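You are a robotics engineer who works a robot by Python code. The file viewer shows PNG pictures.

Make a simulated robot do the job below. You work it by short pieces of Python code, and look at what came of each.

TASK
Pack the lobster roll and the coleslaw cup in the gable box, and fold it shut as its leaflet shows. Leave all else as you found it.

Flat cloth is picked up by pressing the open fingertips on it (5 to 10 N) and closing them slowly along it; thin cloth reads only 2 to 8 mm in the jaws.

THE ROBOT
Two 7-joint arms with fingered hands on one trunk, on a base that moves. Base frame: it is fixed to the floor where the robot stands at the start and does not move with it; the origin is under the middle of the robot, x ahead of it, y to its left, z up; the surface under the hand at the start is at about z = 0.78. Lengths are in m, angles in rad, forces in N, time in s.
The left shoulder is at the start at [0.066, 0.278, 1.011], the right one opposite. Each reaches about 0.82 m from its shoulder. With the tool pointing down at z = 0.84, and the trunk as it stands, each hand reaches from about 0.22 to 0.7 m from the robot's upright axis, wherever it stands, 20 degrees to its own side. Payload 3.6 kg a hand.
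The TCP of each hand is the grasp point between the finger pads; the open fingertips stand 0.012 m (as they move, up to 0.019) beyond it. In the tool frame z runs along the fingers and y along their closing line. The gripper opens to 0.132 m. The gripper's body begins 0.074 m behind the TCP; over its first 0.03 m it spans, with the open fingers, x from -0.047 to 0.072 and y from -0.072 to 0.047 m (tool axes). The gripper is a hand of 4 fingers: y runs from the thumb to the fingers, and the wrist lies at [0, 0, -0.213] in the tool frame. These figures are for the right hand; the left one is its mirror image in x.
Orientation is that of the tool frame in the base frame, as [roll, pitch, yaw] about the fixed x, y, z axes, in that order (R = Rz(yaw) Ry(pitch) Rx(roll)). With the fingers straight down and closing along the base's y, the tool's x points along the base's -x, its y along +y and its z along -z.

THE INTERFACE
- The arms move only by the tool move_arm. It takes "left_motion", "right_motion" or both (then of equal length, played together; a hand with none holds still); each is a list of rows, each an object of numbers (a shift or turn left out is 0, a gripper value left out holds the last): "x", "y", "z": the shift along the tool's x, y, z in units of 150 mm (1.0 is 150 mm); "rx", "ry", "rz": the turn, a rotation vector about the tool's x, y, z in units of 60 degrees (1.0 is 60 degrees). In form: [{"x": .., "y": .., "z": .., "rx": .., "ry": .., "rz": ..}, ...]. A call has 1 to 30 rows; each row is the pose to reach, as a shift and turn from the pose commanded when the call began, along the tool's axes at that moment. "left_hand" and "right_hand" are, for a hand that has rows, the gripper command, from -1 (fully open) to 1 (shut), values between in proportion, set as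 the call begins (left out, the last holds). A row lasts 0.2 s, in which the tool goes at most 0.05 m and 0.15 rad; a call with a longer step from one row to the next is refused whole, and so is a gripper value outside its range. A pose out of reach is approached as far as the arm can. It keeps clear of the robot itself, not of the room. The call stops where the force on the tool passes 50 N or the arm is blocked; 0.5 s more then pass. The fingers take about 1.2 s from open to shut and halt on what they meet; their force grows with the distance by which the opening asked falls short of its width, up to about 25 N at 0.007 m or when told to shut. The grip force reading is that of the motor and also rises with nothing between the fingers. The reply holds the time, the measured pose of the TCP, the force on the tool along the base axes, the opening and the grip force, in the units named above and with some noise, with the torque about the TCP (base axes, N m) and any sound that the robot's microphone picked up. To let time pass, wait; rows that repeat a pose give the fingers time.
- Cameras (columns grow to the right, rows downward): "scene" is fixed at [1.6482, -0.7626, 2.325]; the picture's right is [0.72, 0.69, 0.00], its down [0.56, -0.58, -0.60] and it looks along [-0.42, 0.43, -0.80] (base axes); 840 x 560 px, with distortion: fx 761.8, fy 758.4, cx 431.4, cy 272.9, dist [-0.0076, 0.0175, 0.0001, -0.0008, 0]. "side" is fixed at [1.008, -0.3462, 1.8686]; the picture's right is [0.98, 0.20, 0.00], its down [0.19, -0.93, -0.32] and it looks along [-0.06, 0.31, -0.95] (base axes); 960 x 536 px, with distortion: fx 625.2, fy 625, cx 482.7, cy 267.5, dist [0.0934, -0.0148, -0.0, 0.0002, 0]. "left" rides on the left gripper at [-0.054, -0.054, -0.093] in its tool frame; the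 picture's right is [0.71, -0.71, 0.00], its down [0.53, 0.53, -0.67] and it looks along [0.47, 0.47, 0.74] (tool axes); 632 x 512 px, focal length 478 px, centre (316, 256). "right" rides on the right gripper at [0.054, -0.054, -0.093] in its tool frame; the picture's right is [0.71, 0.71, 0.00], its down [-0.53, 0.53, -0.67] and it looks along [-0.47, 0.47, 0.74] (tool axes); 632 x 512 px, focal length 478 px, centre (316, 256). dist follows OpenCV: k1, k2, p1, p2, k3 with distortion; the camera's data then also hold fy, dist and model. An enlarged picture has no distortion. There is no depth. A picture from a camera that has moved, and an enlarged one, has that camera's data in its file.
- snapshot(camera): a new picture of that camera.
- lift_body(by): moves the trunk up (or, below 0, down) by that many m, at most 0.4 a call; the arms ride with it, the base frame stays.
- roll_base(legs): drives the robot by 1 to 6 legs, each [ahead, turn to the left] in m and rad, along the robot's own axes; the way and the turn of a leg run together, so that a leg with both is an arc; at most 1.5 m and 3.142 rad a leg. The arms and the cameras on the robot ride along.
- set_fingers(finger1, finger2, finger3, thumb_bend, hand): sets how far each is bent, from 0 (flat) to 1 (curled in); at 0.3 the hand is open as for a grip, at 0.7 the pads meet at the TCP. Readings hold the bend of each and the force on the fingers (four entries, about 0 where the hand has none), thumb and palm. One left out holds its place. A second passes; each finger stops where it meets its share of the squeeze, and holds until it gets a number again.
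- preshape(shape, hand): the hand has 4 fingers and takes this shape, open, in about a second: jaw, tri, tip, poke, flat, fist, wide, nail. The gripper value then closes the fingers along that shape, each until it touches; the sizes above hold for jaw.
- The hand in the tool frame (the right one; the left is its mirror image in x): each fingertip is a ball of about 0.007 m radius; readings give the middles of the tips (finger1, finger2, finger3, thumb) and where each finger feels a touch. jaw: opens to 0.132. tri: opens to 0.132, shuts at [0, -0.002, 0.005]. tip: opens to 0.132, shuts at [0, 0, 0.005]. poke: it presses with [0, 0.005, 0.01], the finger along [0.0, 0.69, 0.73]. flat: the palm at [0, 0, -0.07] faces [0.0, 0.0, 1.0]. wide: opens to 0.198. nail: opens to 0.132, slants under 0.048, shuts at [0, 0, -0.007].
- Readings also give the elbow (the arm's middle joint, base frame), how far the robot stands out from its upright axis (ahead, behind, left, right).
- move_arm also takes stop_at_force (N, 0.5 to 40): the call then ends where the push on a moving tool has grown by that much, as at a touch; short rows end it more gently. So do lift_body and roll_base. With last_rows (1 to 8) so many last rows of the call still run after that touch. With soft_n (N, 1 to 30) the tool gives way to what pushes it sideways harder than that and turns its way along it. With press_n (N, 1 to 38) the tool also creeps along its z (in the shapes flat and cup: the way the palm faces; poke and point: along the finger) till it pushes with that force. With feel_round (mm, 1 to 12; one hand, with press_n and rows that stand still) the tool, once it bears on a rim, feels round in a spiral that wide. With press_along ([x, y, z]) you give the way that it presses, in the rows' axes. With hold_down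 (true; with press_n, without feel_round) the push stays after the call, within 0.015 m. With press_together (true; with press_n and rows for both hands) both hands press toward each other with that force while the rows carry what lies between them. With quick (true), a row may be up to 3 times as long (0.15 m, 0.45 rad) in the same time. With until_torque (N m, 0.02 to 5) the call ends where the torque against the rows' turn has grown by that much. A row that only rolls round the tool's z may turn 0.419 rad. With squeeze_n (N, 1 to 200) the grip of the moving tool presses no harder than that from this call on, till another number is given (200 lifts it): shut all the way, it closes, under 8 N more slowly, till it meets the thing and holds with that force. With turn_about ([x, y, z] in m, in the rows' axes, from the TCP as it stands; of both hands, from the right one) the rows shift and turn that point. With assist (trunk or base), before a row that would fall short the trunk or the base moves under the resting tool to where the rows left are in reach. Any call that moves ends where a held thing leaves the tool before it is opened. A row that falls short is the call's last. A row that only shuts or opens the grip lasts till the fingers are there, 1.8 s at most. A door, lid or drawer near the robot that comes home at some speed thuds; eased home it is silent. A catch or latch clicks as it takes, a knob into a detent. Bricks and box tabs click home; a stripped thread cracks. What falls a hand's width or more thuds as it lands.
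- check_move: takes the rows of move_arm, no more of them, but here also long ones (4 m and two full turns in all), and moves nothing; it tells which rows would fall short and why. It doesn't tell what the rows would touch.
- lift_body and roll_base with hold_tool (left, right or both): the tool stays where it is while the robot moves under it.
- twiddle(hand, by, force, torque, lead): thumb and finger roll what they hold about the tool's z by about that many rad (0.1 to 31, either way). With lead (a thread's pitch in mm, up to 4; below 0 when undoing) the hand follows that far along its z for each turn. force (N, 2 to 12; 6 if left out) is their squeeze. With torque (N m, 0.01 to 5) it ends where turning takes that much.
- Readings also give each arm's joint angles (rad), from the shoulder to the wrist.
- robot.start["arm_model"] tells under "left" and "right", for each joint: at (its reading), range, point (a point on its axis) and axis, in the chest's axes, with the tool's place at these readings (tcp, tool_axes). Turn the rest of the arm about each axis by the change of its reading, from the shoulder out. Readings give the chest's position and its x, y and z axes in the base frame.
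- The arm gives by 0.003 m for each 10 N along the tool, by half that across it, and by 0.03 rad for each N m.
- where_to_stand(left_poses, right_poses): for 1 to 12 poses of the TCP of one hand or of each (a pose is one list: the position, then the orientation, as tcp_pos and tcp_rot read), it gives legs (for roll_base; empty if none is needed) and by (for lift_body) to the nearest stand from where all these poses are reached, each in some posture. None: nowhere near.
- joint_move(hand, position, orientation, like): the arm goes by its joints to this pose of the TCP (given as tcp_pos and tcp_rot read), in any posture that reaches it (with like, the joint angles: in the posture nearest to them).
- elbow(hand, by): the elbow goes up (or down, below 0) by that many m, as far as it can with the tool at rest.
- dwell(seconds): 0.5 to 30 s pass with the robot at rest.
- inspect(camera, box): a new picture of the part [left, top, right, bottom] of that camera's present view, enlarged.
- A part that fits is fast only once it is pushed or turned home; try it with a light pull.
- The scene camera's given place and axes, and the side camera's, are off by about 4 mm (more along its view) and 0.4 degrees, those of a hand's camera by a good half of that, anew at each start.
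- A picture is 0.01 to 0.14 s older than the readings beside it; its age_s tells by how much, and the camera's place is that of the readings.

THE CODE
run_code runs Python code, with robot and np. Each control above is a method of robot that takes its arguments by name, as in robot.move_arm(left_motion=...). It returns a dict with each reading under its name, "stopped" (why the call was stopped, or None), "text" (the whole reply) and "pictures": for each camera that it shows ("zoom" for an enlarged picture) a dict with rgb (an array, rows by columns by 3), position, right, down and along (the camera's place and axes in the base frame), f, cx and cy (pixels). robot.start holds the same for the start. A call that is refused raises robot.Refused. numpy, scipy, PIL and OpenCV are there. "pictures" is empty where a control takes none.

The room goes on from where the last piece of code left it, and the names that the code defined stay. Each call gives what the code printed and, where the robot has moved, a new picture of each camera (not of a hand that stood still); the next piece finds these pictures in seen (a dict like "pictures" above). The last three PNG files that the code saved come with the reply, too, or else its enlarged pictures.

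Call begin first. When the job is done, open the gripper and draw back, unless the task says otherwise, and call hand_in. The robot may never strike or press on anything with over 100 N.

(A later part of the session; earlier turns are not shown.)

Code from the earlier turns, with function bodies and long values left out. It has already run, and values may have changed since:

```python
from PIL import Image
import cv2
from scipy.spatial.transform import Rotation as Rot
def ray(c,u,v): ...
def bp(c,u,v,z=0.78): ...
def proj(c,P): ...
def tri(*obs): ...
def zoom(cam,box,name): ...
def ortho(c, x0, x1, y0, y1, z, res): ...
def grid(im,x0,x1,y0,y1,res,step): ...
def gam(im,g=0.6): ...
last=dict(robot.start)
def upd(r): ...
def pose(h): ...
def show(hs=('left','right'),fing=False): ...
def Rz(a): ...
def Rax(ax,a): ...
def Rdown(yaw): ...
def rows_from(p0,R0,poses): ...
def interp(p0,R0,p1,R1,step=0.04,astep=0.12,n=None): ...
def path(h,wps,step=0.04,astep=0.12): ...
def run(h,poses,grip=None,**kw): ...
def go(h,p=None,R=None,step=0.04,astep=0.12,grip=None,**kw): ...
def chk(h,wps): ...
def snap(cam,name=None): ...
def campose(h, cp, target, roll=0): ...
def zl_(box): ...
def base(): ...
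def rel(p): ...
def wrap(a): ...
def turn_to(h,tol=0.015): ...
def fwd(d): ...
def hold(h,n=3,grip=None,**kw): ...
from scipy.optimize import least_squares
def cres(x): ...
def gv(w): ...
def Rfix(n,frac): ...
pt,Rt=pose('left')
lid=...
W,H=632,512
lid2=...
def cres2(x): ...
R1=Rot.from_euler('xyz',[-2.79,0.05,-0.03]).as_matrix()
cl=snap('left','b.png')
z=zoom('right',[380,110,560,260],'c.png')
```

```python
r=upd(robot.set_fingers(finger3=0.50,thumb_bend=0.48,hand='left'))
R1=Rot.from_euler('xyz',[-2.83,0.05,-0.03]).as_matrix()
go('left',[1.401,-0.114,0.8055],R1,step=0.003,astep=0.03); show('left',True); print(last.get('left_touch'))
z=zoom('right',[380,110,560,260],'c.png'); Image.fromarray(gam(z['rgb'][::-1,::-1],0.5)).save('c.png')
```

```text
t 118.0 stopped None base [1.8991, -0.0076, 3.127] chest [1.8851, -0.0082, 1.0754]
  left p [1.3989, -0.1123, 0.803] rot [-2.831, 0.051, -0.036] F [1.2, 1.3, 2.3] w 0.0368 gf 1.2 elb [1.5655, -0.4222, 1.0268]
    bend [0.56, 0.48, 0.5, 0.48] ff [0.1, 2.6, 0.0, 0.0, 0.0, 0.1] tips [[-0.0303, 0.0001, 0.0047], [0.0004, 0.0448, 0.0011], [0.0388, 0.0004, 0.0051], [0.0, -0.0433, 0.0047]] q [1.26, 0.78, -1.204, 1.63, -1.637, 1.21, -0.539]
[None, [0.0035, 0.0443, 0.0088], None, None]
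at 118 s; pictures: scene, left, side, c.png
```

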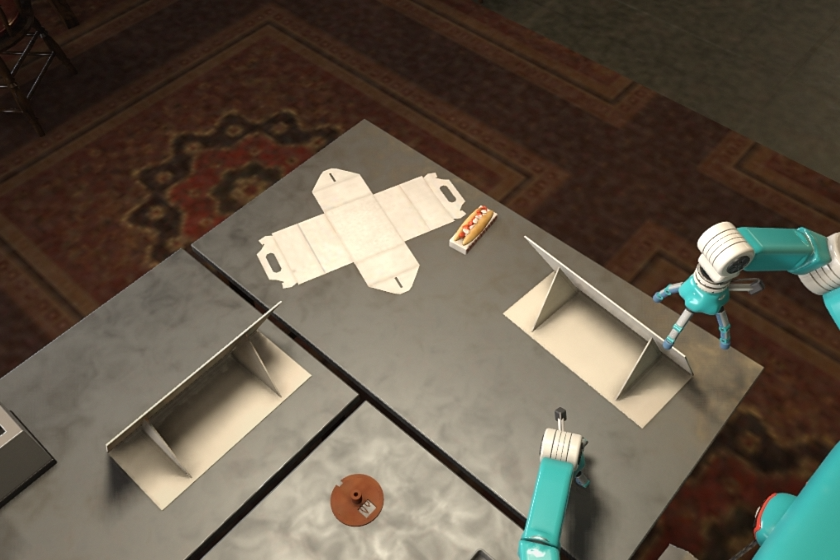

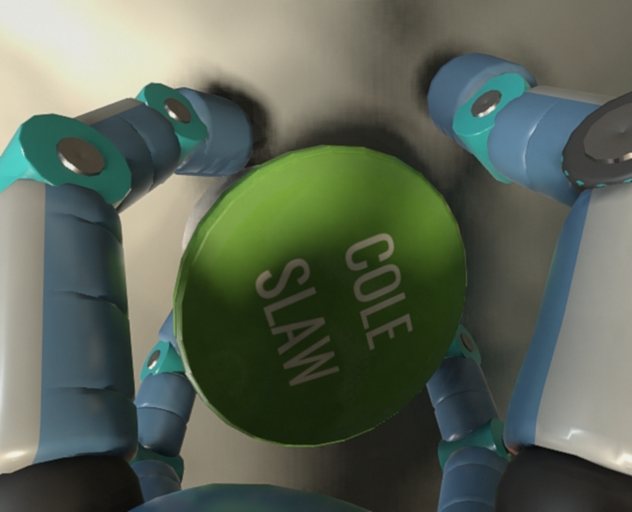

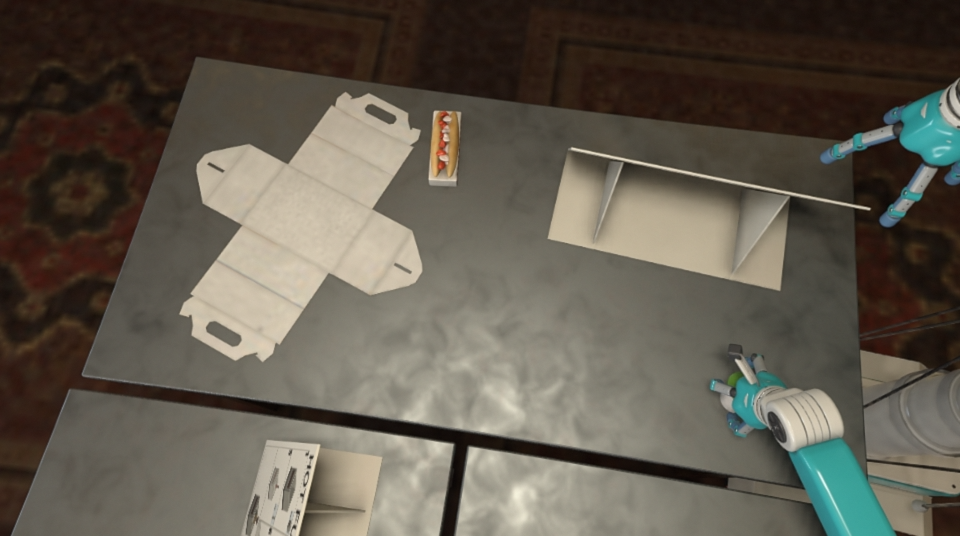

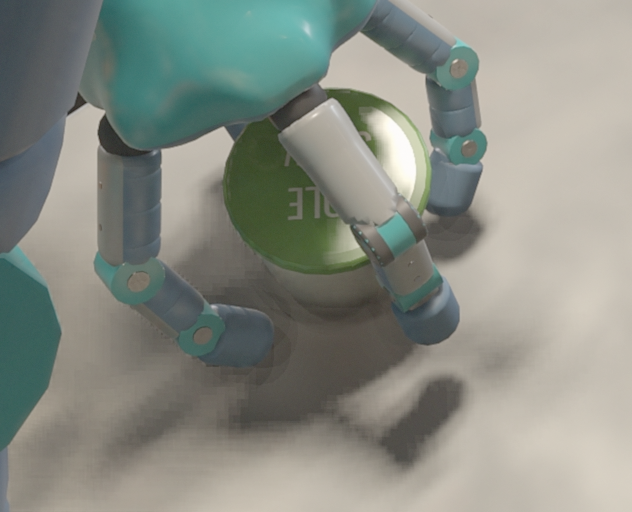

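```python
r=upd(robot.set_fingers(finger1=0.45,finger3=0.45,thumb_bend=0.42,hand='left'))
go('left',[1.398,-0.114,0.812],Rot.from_euler('xyz',[-2.95,0.02,-0.02]).as_matrix(),step=0.003,astep=0.03)
hold('left',2,grip=-0.6)
go('left',[1.396,-0.114,0.825],Rdown(np.pi),step=0.005,astep=0.04)
ca=snap('left','a.png')
go('left',[1.396,-0.114,0.89],Rdown(np.pi),step=0.02)
cb=snap('left','b.png'); show('left',True)
def lidc(c):
    hsv=cv2.cvtColor(c['rgb'],cv2.COLOR_RGB2HSV); m=((hsv[...,0]>32)&(hsv[...,0]<58)&(hsv[...,1]>70)&(hsv[...,2]>25)).astype(np.uint8)
    m=cv2.morphologyEx(m,cv2.MORPH_OPEN,np.ones((3,3)))
    k=max(cv2.findContours(m,cv2.RETR_EXTERNAL,cv2.CHAIN_APPROX_NONE)[0],key=cv2.contourArea)
    return cv2.convexHull(k)[:,0,:]
def lidfit(c,z):
    P=np.array([bp(c,u,v,z) for u,v in lidc(c)])[:,:2]
    s=least_squares(lambda x:np.linalg.norm(P-x[:2],axis=1)-x[2],list(P.mean(0))+[0.03]); return s.x,np.std(s.fun)
for zz in (0.822,0.826,0.830): print(zz,lidfit(ca,zz),lidfit(cb,zz))
```

```text
t 124.5 stopped None base [1.8991, -0.0076, 3.127] chest [1.8849, -0.0083, 1.0754]
  left p [1.3975, -0.115, 0.8884] rot [3.138, 0.0, 0.001] F [0.5, 0.2, 0.3] w 0.1032 gf 0.0 elb [1.5397, -0.3706, 1.1006]
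    bend [0.38, 0.38, 0.38, 0.39] ff [0.0, 0.1, 0.0, 0.0, 0.1, 0.0] tips [[-0.0589, -0.0002, 0.0051], [-0.0002, 0.0586, 0.0048], [0.0585, 0.0005, 0.0051], [0.0, -0.0577, 0.0048]] q [1.536, 0.679, -1.248, 1.525, -1.552, 1.583, -0.405]
0.822 (array([ 1.4037, -0.1299,  0.0339]), np.float64(0.0004957782756163428)) (array([ 1.4001, -0.1263,  0.032 ]), np.float64(0.0002496426072212052))
0.826 (array([ 1.4012, -0.1269,  0.0325]), np.float64(0.00047527038417407924)) (array([ 1.3987, -0.1246,  0.0312]), np.float64(0.00024342485859801488))
0.83 (array([ 1.3987, -0.124 ,  0.0311]), np.float64(0.0004547624927318416)) (array([ 1.3972, -0.123 ,  0.0304]), np.float64(0.00023720710997482416))
at 125 s; pictures: scene, left, side, a.png, b.png
```

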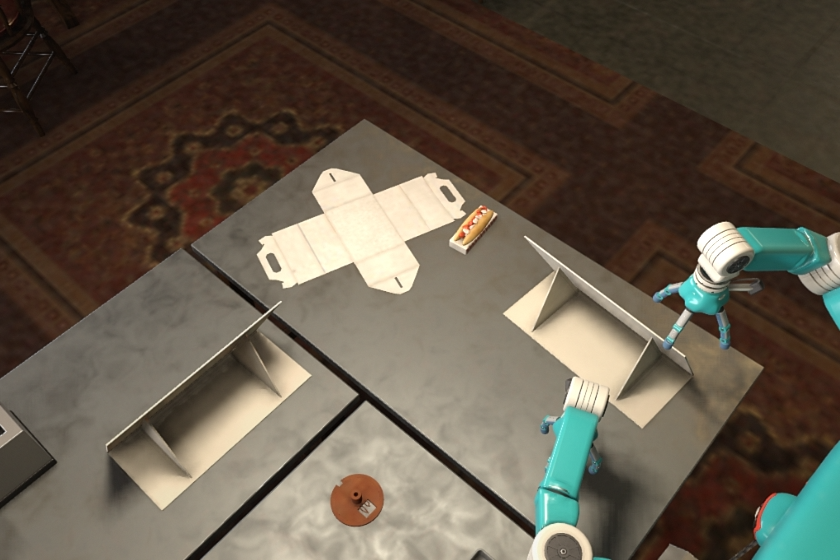

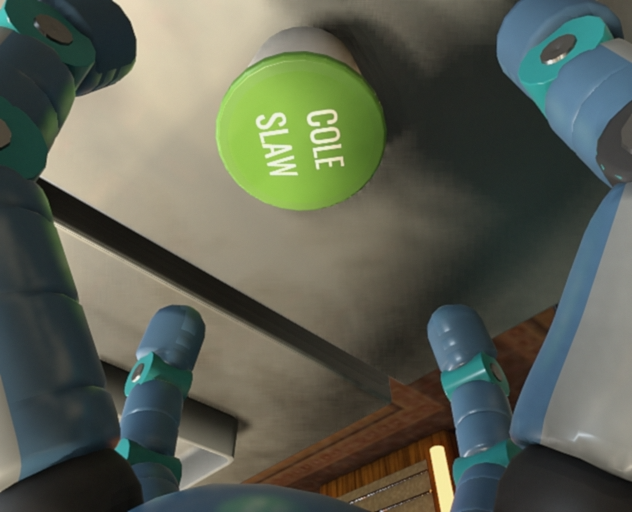

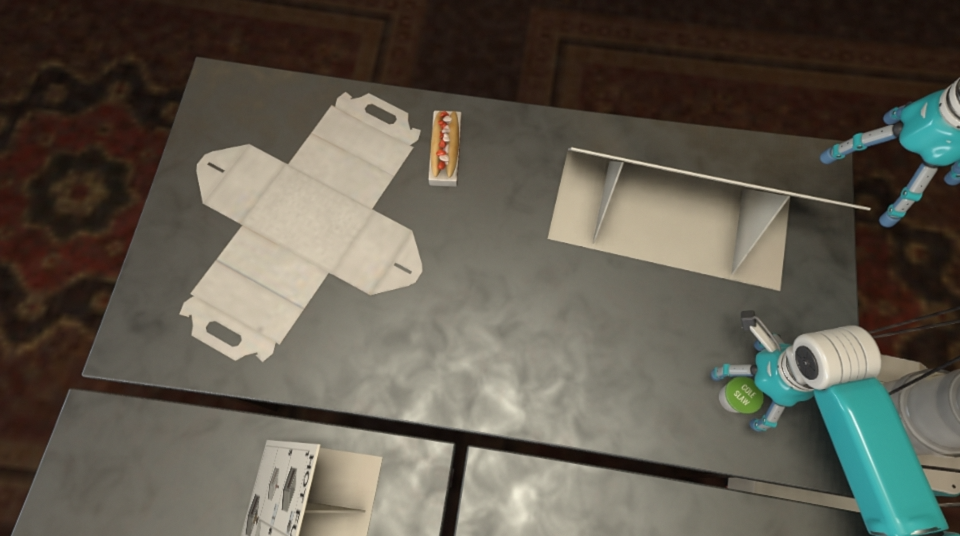

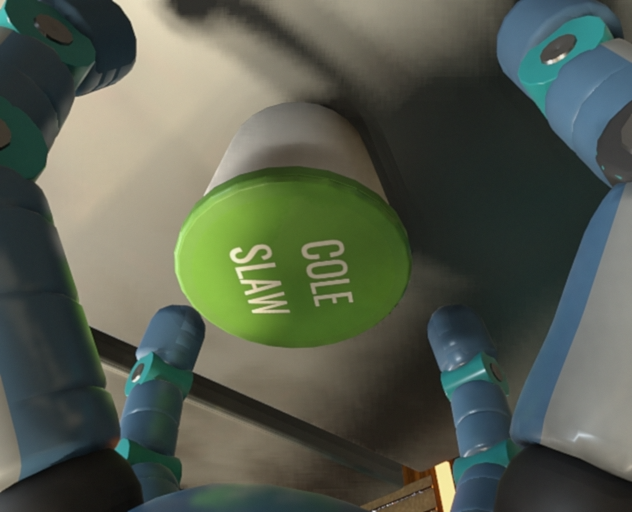

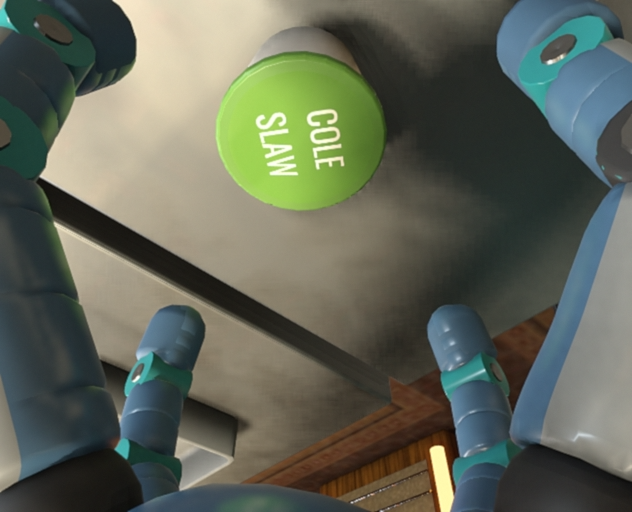

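```python
go('left',[1.3955,-0.1212,0.85],Rdown(np.pi),step=0.02)
go('left',[1.3955,-0.1212,0.823],Rdown(np.pi),step=0.01)
hold('left',3,grip=gv(0.064),squeeze_n=5)
for w in (0.056,0.0525):
    hold('left',3,grip=gv(w)); print(w,last['left_grip_width'],last['left_finger forces'],last.get('left_touch'))
show('left',True)
```

```text
0.056 0.0558 [0.1, 0.1, 0.1, 0.0, 0.1, 0.1] [None, [0.0039, 0.0448, 0.01], None, None]
0.0525 0.0535 [0.2, 0.1, 0.1, 0.0, 0.1, 0.1] [None, [0.0039, 0.0448, 0.01], None, None]
t 130.2 stopped None base [1.8991, -0.0076, 3.127] chest [1.8848, -0.0082, 1.0754]
  left p [1.3959, -0.1228, 0.8222] rot [3.139, -0.001, 0.001] F [0.5, -0.2, 0.0] w 0.0535 gf 0.1 elb [1.54, -0.3714, 1.0658]
    bend [0.54, 0.54, 0.54, 0.54] ff [0.2, 0.1, 0.1, 0.0, 0.1, 0.1] tips [[-0.0327, -0.0001, 0.0051], [0.0001, 0.0325, 0.005], [0.033, 0.0003, 0.0061], [-0.0001, -0.0329, 0.0045]] q [1.435, 0.656, -1.306, 1.511, -1.642, 1.482, -0.421]
at 130 s; pictures: scene, left, side
```

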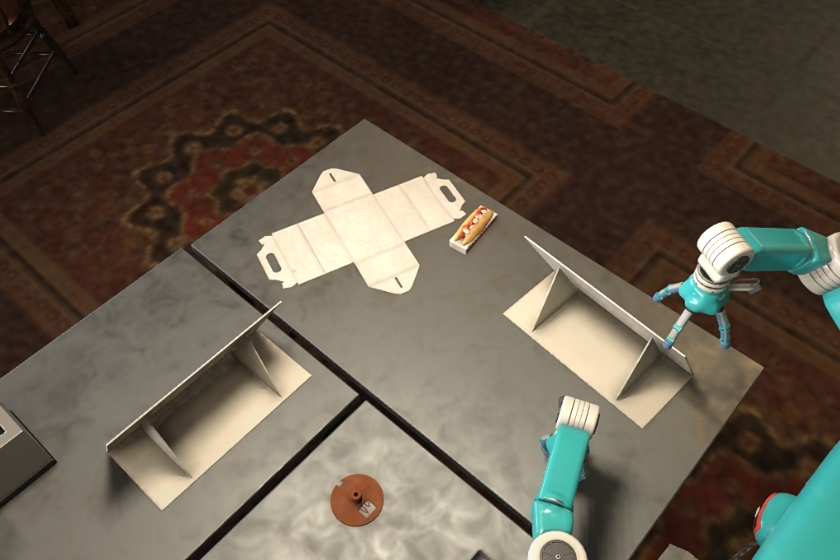

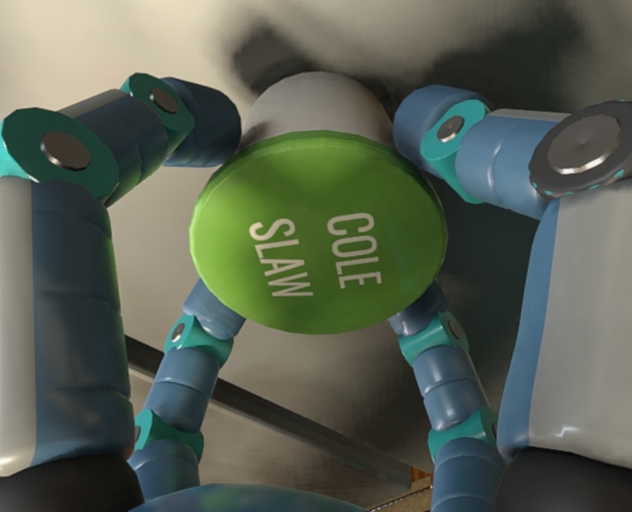

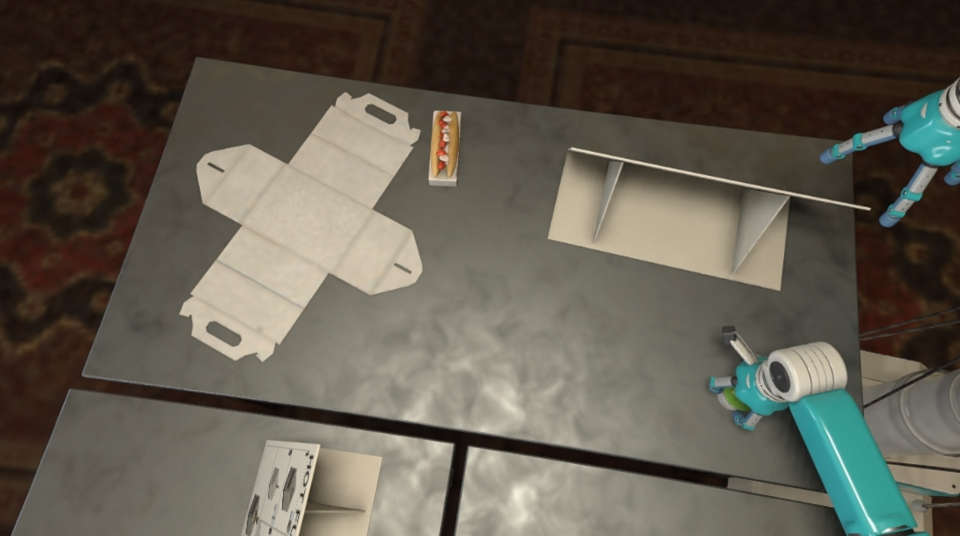

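```python
def upd(r):
    if 'time_s' in r:
        for k in ('left_touch','right_touch','left_mean force','right_mean force'): last.pop(k,None)
    for k,v in r.items():
        if k!='pictures': last[k]=v
    return r
def fs(h): print('   ',h,'w',last[h+'_grip_width'],'ff',last[h+'_finger forces'],'touch',last.get(h+'_touch'),'F',last.get(h+'_mean force',last[h+'_contact_force']))
hold('left',3,grip=gv(0.049)); fs('left')
go('left',pose('left')[0]+[0,0,0.012],step=0.004); fs('left')
snap('left','a.png')
for i in range(3):
    upd(robot.dwell(seconds=5)); fs('left')
```

```text
left w 0.0508 ff [3.6, 3.6, 3.9, 0.0, 3.3, 0.0] touch [[-0.0268, 0.0004, 0.0038], [0.0001, 0.0256, 0.0038], [0.0257, 0.0003, 0.0051], [0.0002, -0.0268, 0.0045]] F [-0.05, 0.02, -0.08]
    left w 0.0508 ff [3.7, 3.5, 3.8, 0.0, 3.4, 0.1] touch [[-0.0271, 0.0003, 0.0046], [0.0001, 0.0268, 0.0038], [0.0263, 0.0, 0.0051], [-0.0002, -0.0271, 0.0042]] F [1.0, -0.5, -1.5]
    left w 0.0509 ff [4.0, 3.5, 3.9, 0.1, 3.7, 0.0] touch [[-0.0269, -0.0002, 0.0039], [-0.0001, 0.0269, 0.0053], [0.0277, -0.0004, 0.0054], [-0.0008, -0.0264, 0.0034]] F [0.01, 0.04, -0.97]
    left w 0.0513 ff [4.0, 3.7, 3.8, 0.0, 4.5, 0.1] touch [[-0.0272, 0.0006, 0.0037], [0.0, 0.0268, 0.0046], [0.0265, 0.0, 0.0053], [-0.0003, -0.027, 0.0042]] F [0.04, -0.05, -0.95]
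    left w 0.0512 ff [4.0, 3.7, 4.0, 0.1, 4.6, 0.1] touch [[-0.0268, -0.0003, 0.0037], [-0.0007, 0.0258, 0.0044], [0.0262, -0.0003, 0.005], [0.0001, -0.0266, 0.004]] F [0.07, 0.0, -0.98]
at 148 s; pictures: scene, left, side, a.png
```

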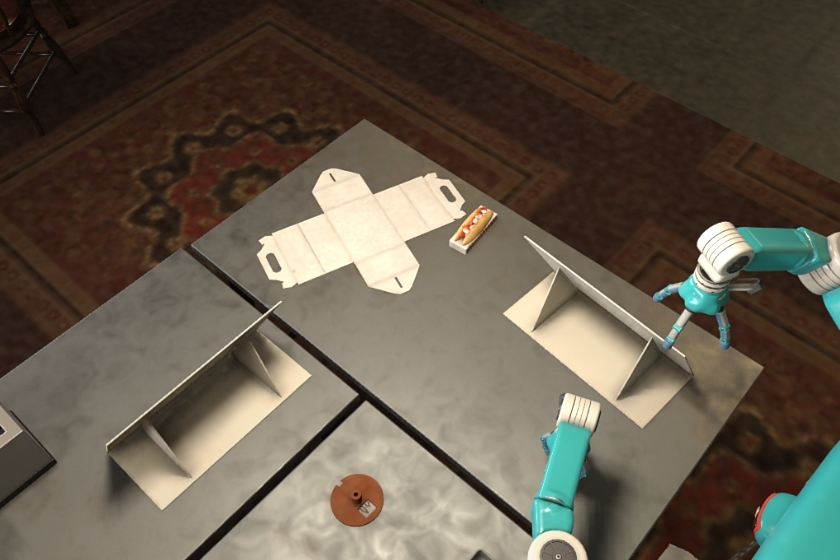

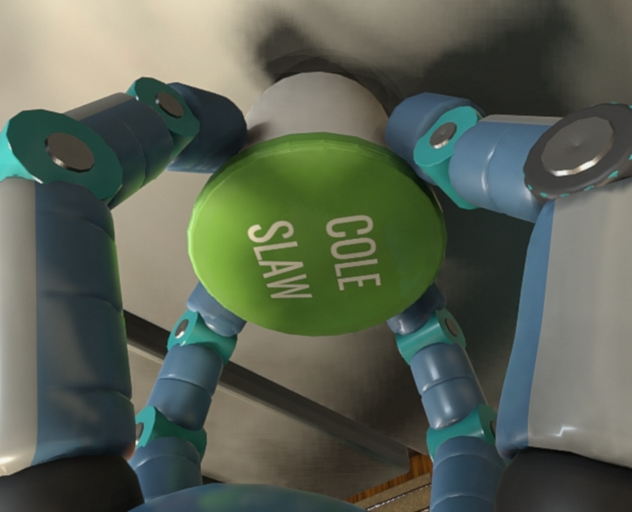

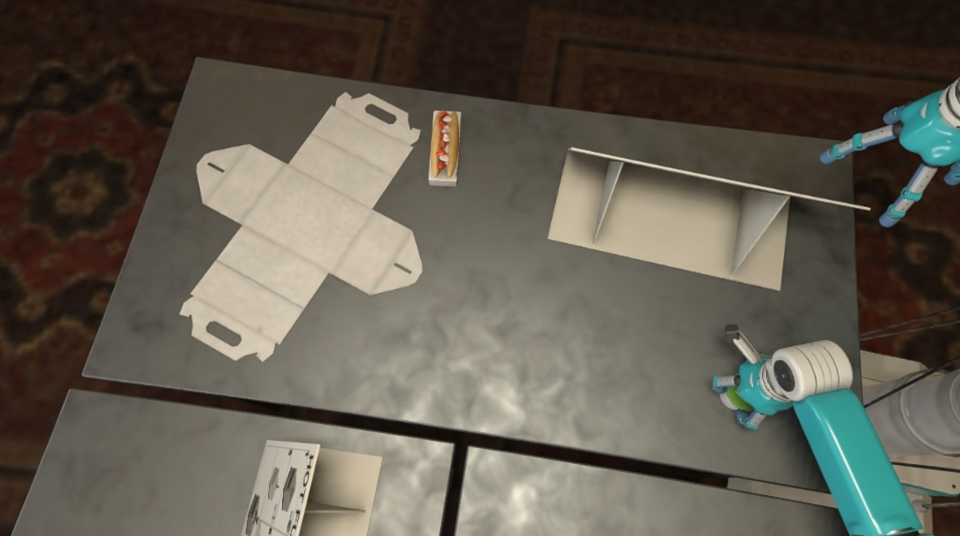

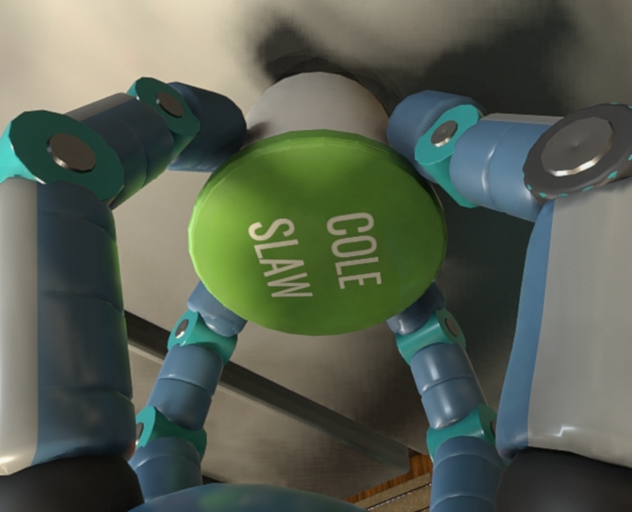

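```python
go('left',[1.42,-0.13,0.98],step=0.02)
upd(robot.lift_body(by=0.07))
go('left',rel([0.46,0.14,1.18]),step=0.02); fs('left')
go('right',rel([0.46,-0.14,1.2]))
fwd(-0.13); print(base())
turn_to(np.pi/2); fs('left'); show()
```

```text
off by 0.0042 t the tool's z of: [2.618, -4.014]
trunk travel left (down, up): [-0.423, 0.253]
robot x, y, heading: [1.8991, -0.0076, 3.127]
stands out: [0.538, 0.261, 0.437, 0.438]
chest position: [1.891, -0.0105, 1.145]
chest axes: [[-0.9994, 0.0127, -0.0309], [-0.0127, -0.9999, 0.0], [-0.0309, 0.0004, 0.9995]]
    left w 0.0506 ff [4.4, 3.8, 4.0, 0.0, 4.0, 0.0] touch [[-0.0273, 0.0001, 0.0046], [0.0002, 0.0266, 0.0053], [0.0274, 0.0006, 0.0053], [0.0, -0.0263, 0.0035]] F [0.1, -0.3, -1.2]
[ 2.0293 -0.012   3.13  ]
    left w 0.0512 ff [4.1, 3.7, 3.8, 0.0, 3.8, 0.0] touch [[-0.0278, 0.0008, 0.004], [-0.0001, 0.0277, 0.005], [0.026, -0.0002, 0.0053], [0.0002, -0.0267, 0.0034]] F [0.7, -0.3, -0.8]
t 162.7 stopped None base [1.958, -0.0098, 1.57] chest [1.9527, -0.0081, 1.1445]
  left p [1.8192, 0.4411, 1.1807] rot [3.14, 0.0, -1.561] F [0.7, -0.3, -0.8] w 0.0512 gf 5.0 elb [1.5827, 0.2944, 1.3187]
  right p [2.0998, 0.4422, 1.2002] rot [-3.141, -0.004, -1.575] F [0.3, -0.3, 0.0] w 0.1317 gf 0.1 elb [2.3215, 0.3084, 1.2893]
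at 163 s; pictures: scene, right, left, side
```

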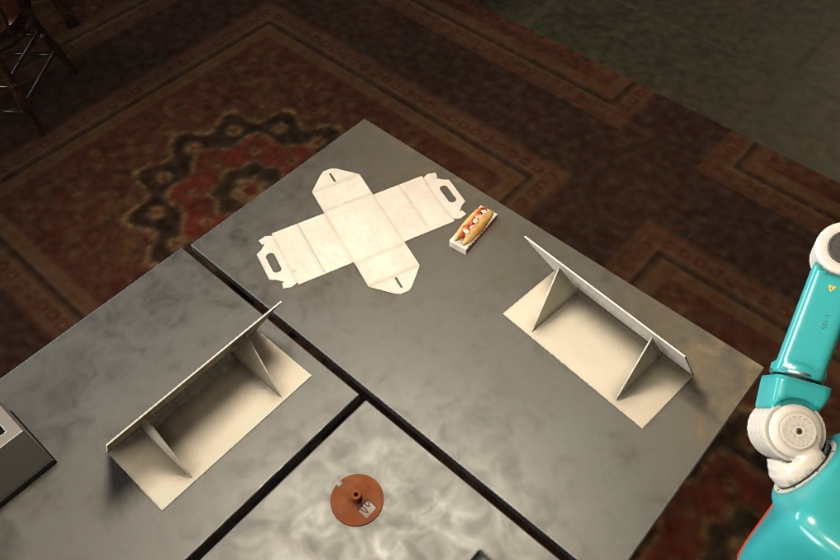

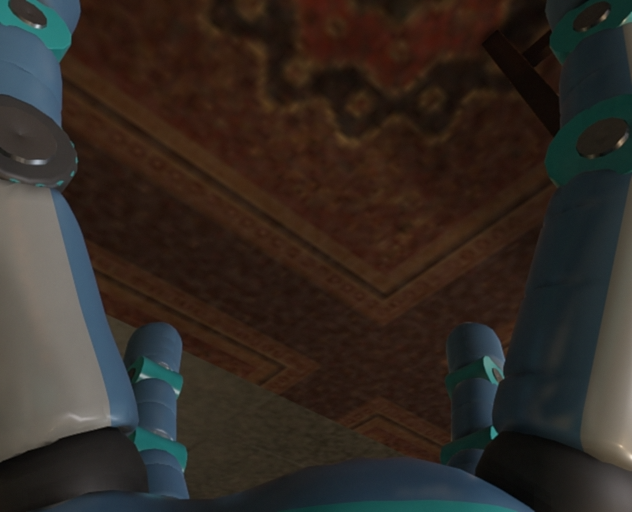

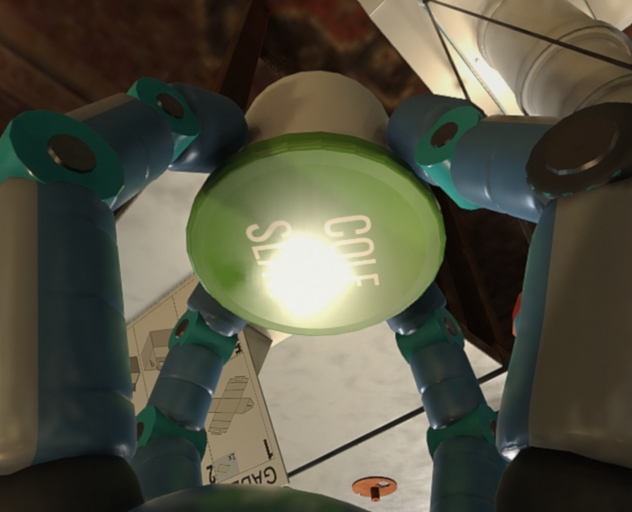

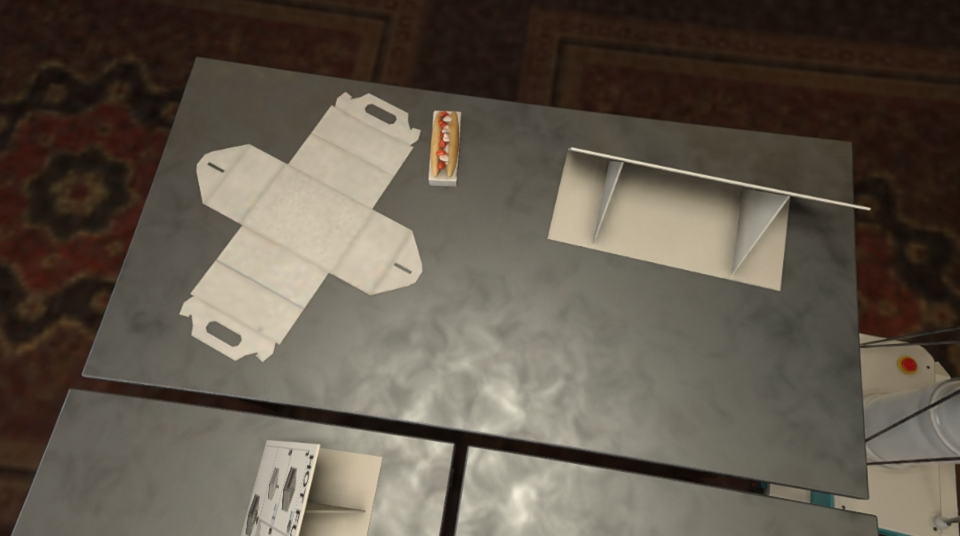

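```python
ok=fwd(0.95); print(base())
ok=ok and turn_to(np.pi); print(base())
ok=ok and fwd(base()[0]-0.75); print(base())
ok=ok and turn_to(-np.pi/2); fs('left'); show()
```

```text
[1.9565 0.9382 1.562 ]
[1.9562 1.0125 3.144 ]
[ 0.7479  1.0074 -3.13  ]
    left w 0.0512 ff [3.9, 3.8, 3.0, 0.1, 3.7, 0.0] touch [[-0.0275, 0.0003, 0.0038], [-0.0004, 0.0275, 0.0039], [0.0259, 0.0004, 0.004], [-0.0002, -0.0262, 0.0041]] F [0.6, -0.3, -0.1]
t 187.7 stopped None base [0.679, 1.0037, -1.568] chest [0.6791, 0.9952, 1.1447]
  left p [0.8203, 0.5463, 1.1805] rot [3.14, 0.001, 1.586] F [0.6, -0.3, -0.1] w 0.0512 gf 5.1 elb [1.0564, 0.6959, 1.3156]
  right p [0.5382, 0.5453, 1.1994] rot [-3.141, -0.003, 1.567] F [0.1, 0.4, 0.0] w 0.1317 gf 0.0 elb [0.3195, 0.6779, 1.2904]
at 188 s; pictures: scene, right, left, side
```

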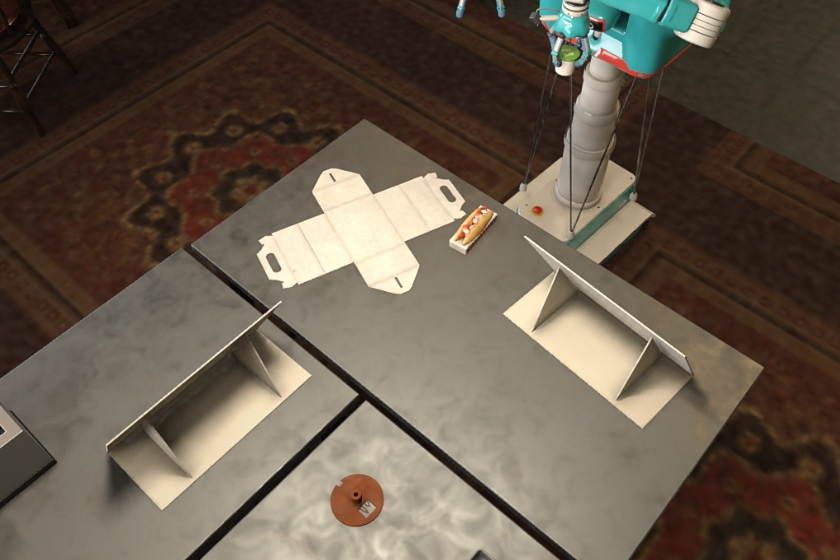

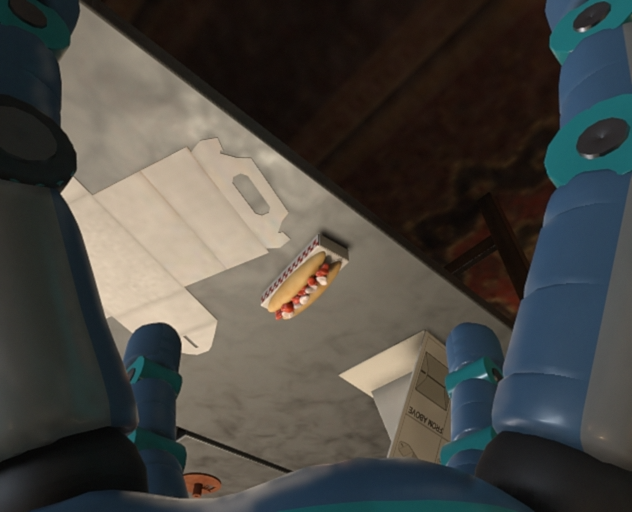

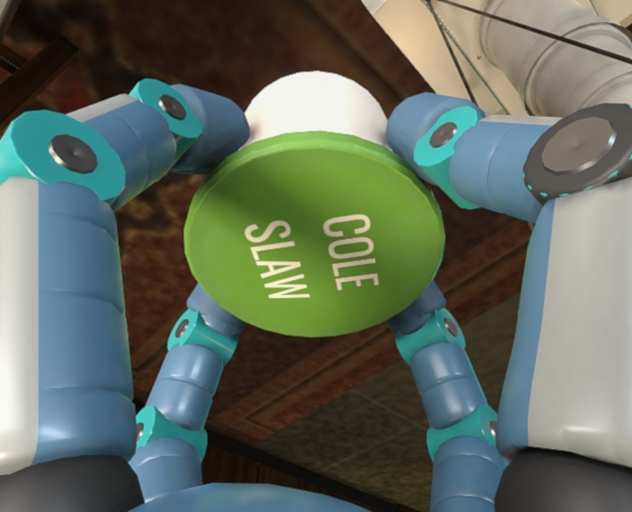

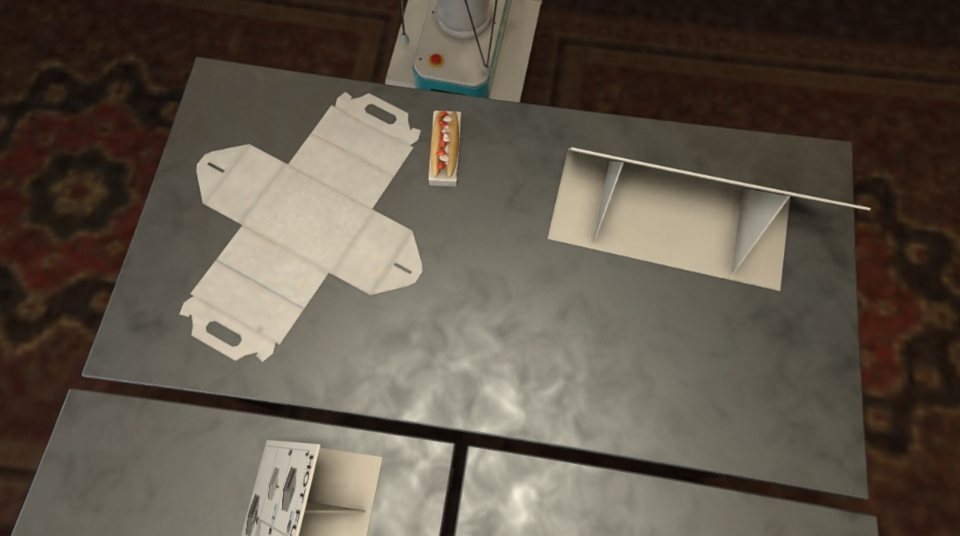

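```python
print('leg foot',bp(seen['right'],487,196,0))
fwd(base()[1]-0.655); print(base())
upd(robot.lift_body(by=-0.12))
go('left',[0.88,0.30,1.05],step=0.02)
views=[]
def look(h,cp,tg,name=None,roll=0):
    p,R=campose(h,np.array(cp,float),tg,roll); go(h,p,R); c=snap(h,name); views.append(c); return c
upd(robot.preshape(shape='wide',hand='right'))
c1=look('right',[0.52,0.22,1.16],[0.62,0.08,0.78],'a.png')
show()
```

```text
leg foot [1.517  0.3586 0.    ]
[ 0.6763  0.6528 -1.572 ]
t 196.5 stopped None base [0.6763, 0.6529, -1.572] chest [0.6765, 0.631, 1.0234]
  left p [0.8799, 0.299, 1.0486] rot [3.14, -0.004, 1.581] F [0.7, -0.5, -1.8] w 0.0511 gf 4.6 elb [1.1452, 0.3842, 1.1846]
  right p [0.5461, 0.1832, 1.0489] rot [-2.92, -0.212, 1.382] F [0.7, 1.2, 0.1] w 0.1947 gf 0.1 elb [0.3695, 0.3167, 1.1955]
at 197 s; pictures: scene, right, left, side, a.png
```

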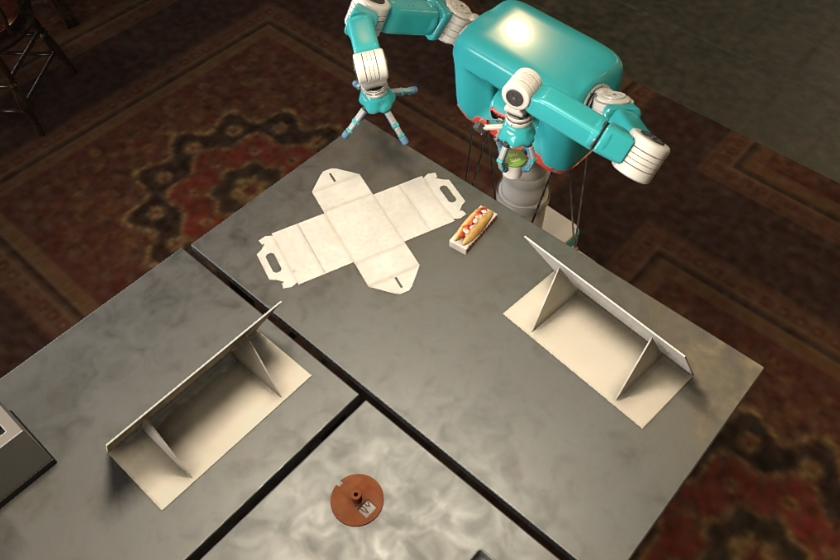

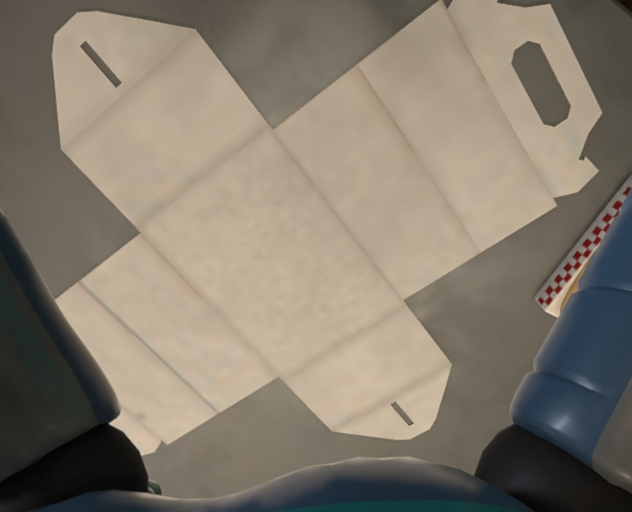

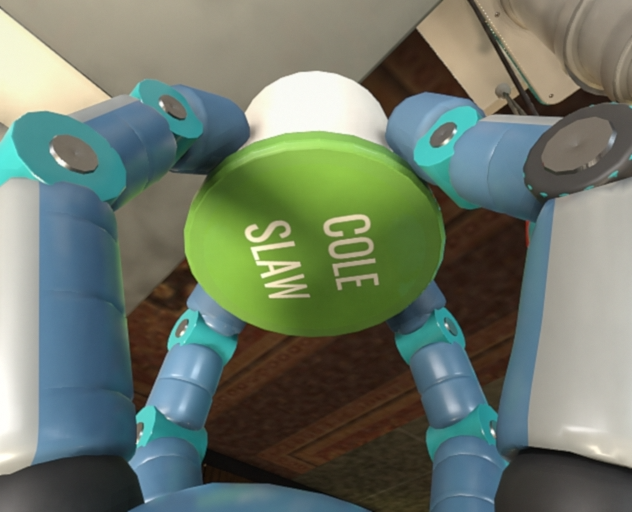

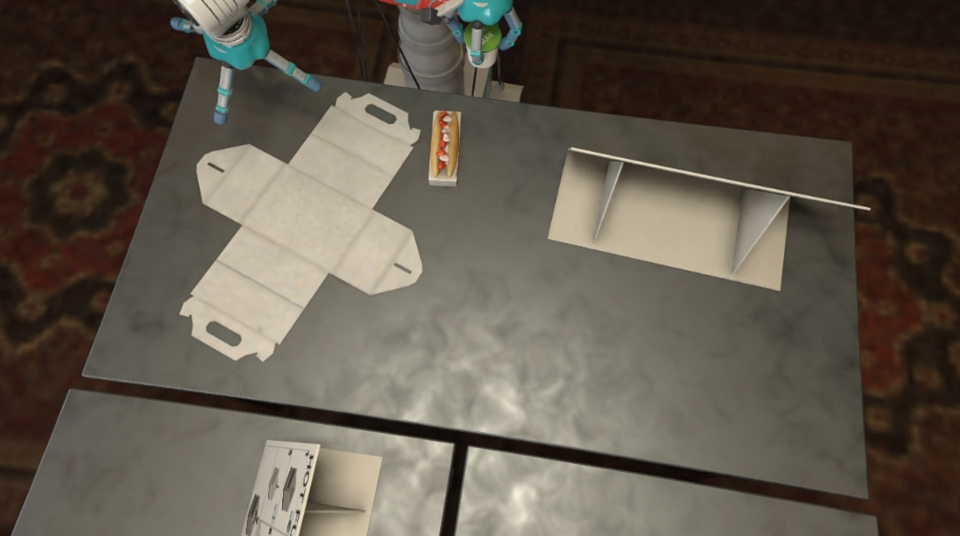

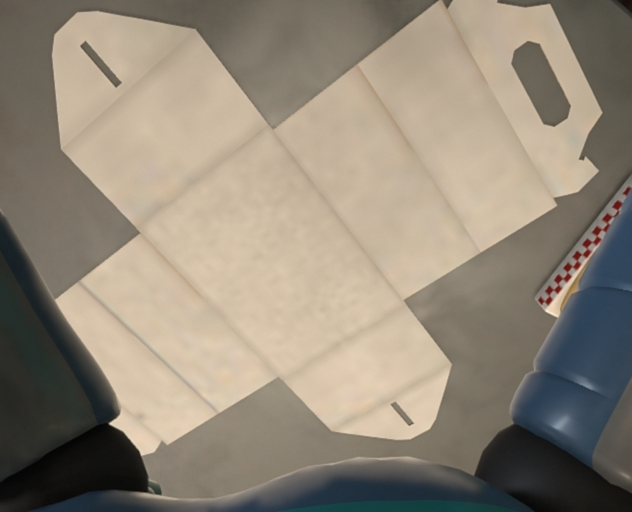

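```python
ZT=0.781
K=[bp(c1,*p,ZT+0.001) for p in [(273,128),(140,234),(279,377),(404,299)]]; print(np.array(K))
C=np.mean(K,0); d=(K[3]-K[0]+K[2]-K[1]); th=np.arctan2(d[1],d[0]); print(C,th,np.linalg.norm(d)/2,np.linalg.norm(K[0]-K[1]+K[3]-K[2])/2)
BX={'C':np.array([C[0],C[1],ZT]),'th':th}
def W(u,v,z=0): return BX['C']+Rz(BX['th'])@np.array([u,v,z],float)
def B(p): return Rz(BX['th']).T@(np.array(p)-BX['C'])
def orthoB(c,u0,u1,v0,v1,z,res,step=None):
    us=np.arange(u0,u1,res); vs=np.arange(v1,v0,-res); U,V=np.meshgrid(us,vs)
    P=BX['C']+np.stack([U.ravel(),V.ravel(),np.full(U.size,z)],1)@Rz(BX['th']).T
    uv=proj(c,P).astype(np.float32)
    im=cv2.remap(np.ascontiguousarray(c['rgb']),uv[:,0].reshape(U.shape),uv[:,1].reshape(U.shape),cv2.INTER_CUBIC)
    return grid(im,u0,u1,v0,v1,res,step) if step else im
Image.fromarray(orthoB(c1,-0.3,0.3,-0.3,0.3,0.001,0.0005,0.05)).save('a.png')
c2=look('right',[0.60,0.42,0.90],W(0,0.25),'b.png')
```

```text
[[ 0.5296  0.149   0.782 ]
 [ 0.4861  0.009   0.782 ]
 [ 0.6665 -0.0477  0.782 ]
 [ 0.7098  0.0914  0.782 ]]
[0.598  0.0504 0.782 ] -0.3072557116283691 0.18915418885327073 0.14614552153442753
at 199 s; pictures: scene, right, side, a.png, b.png
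```

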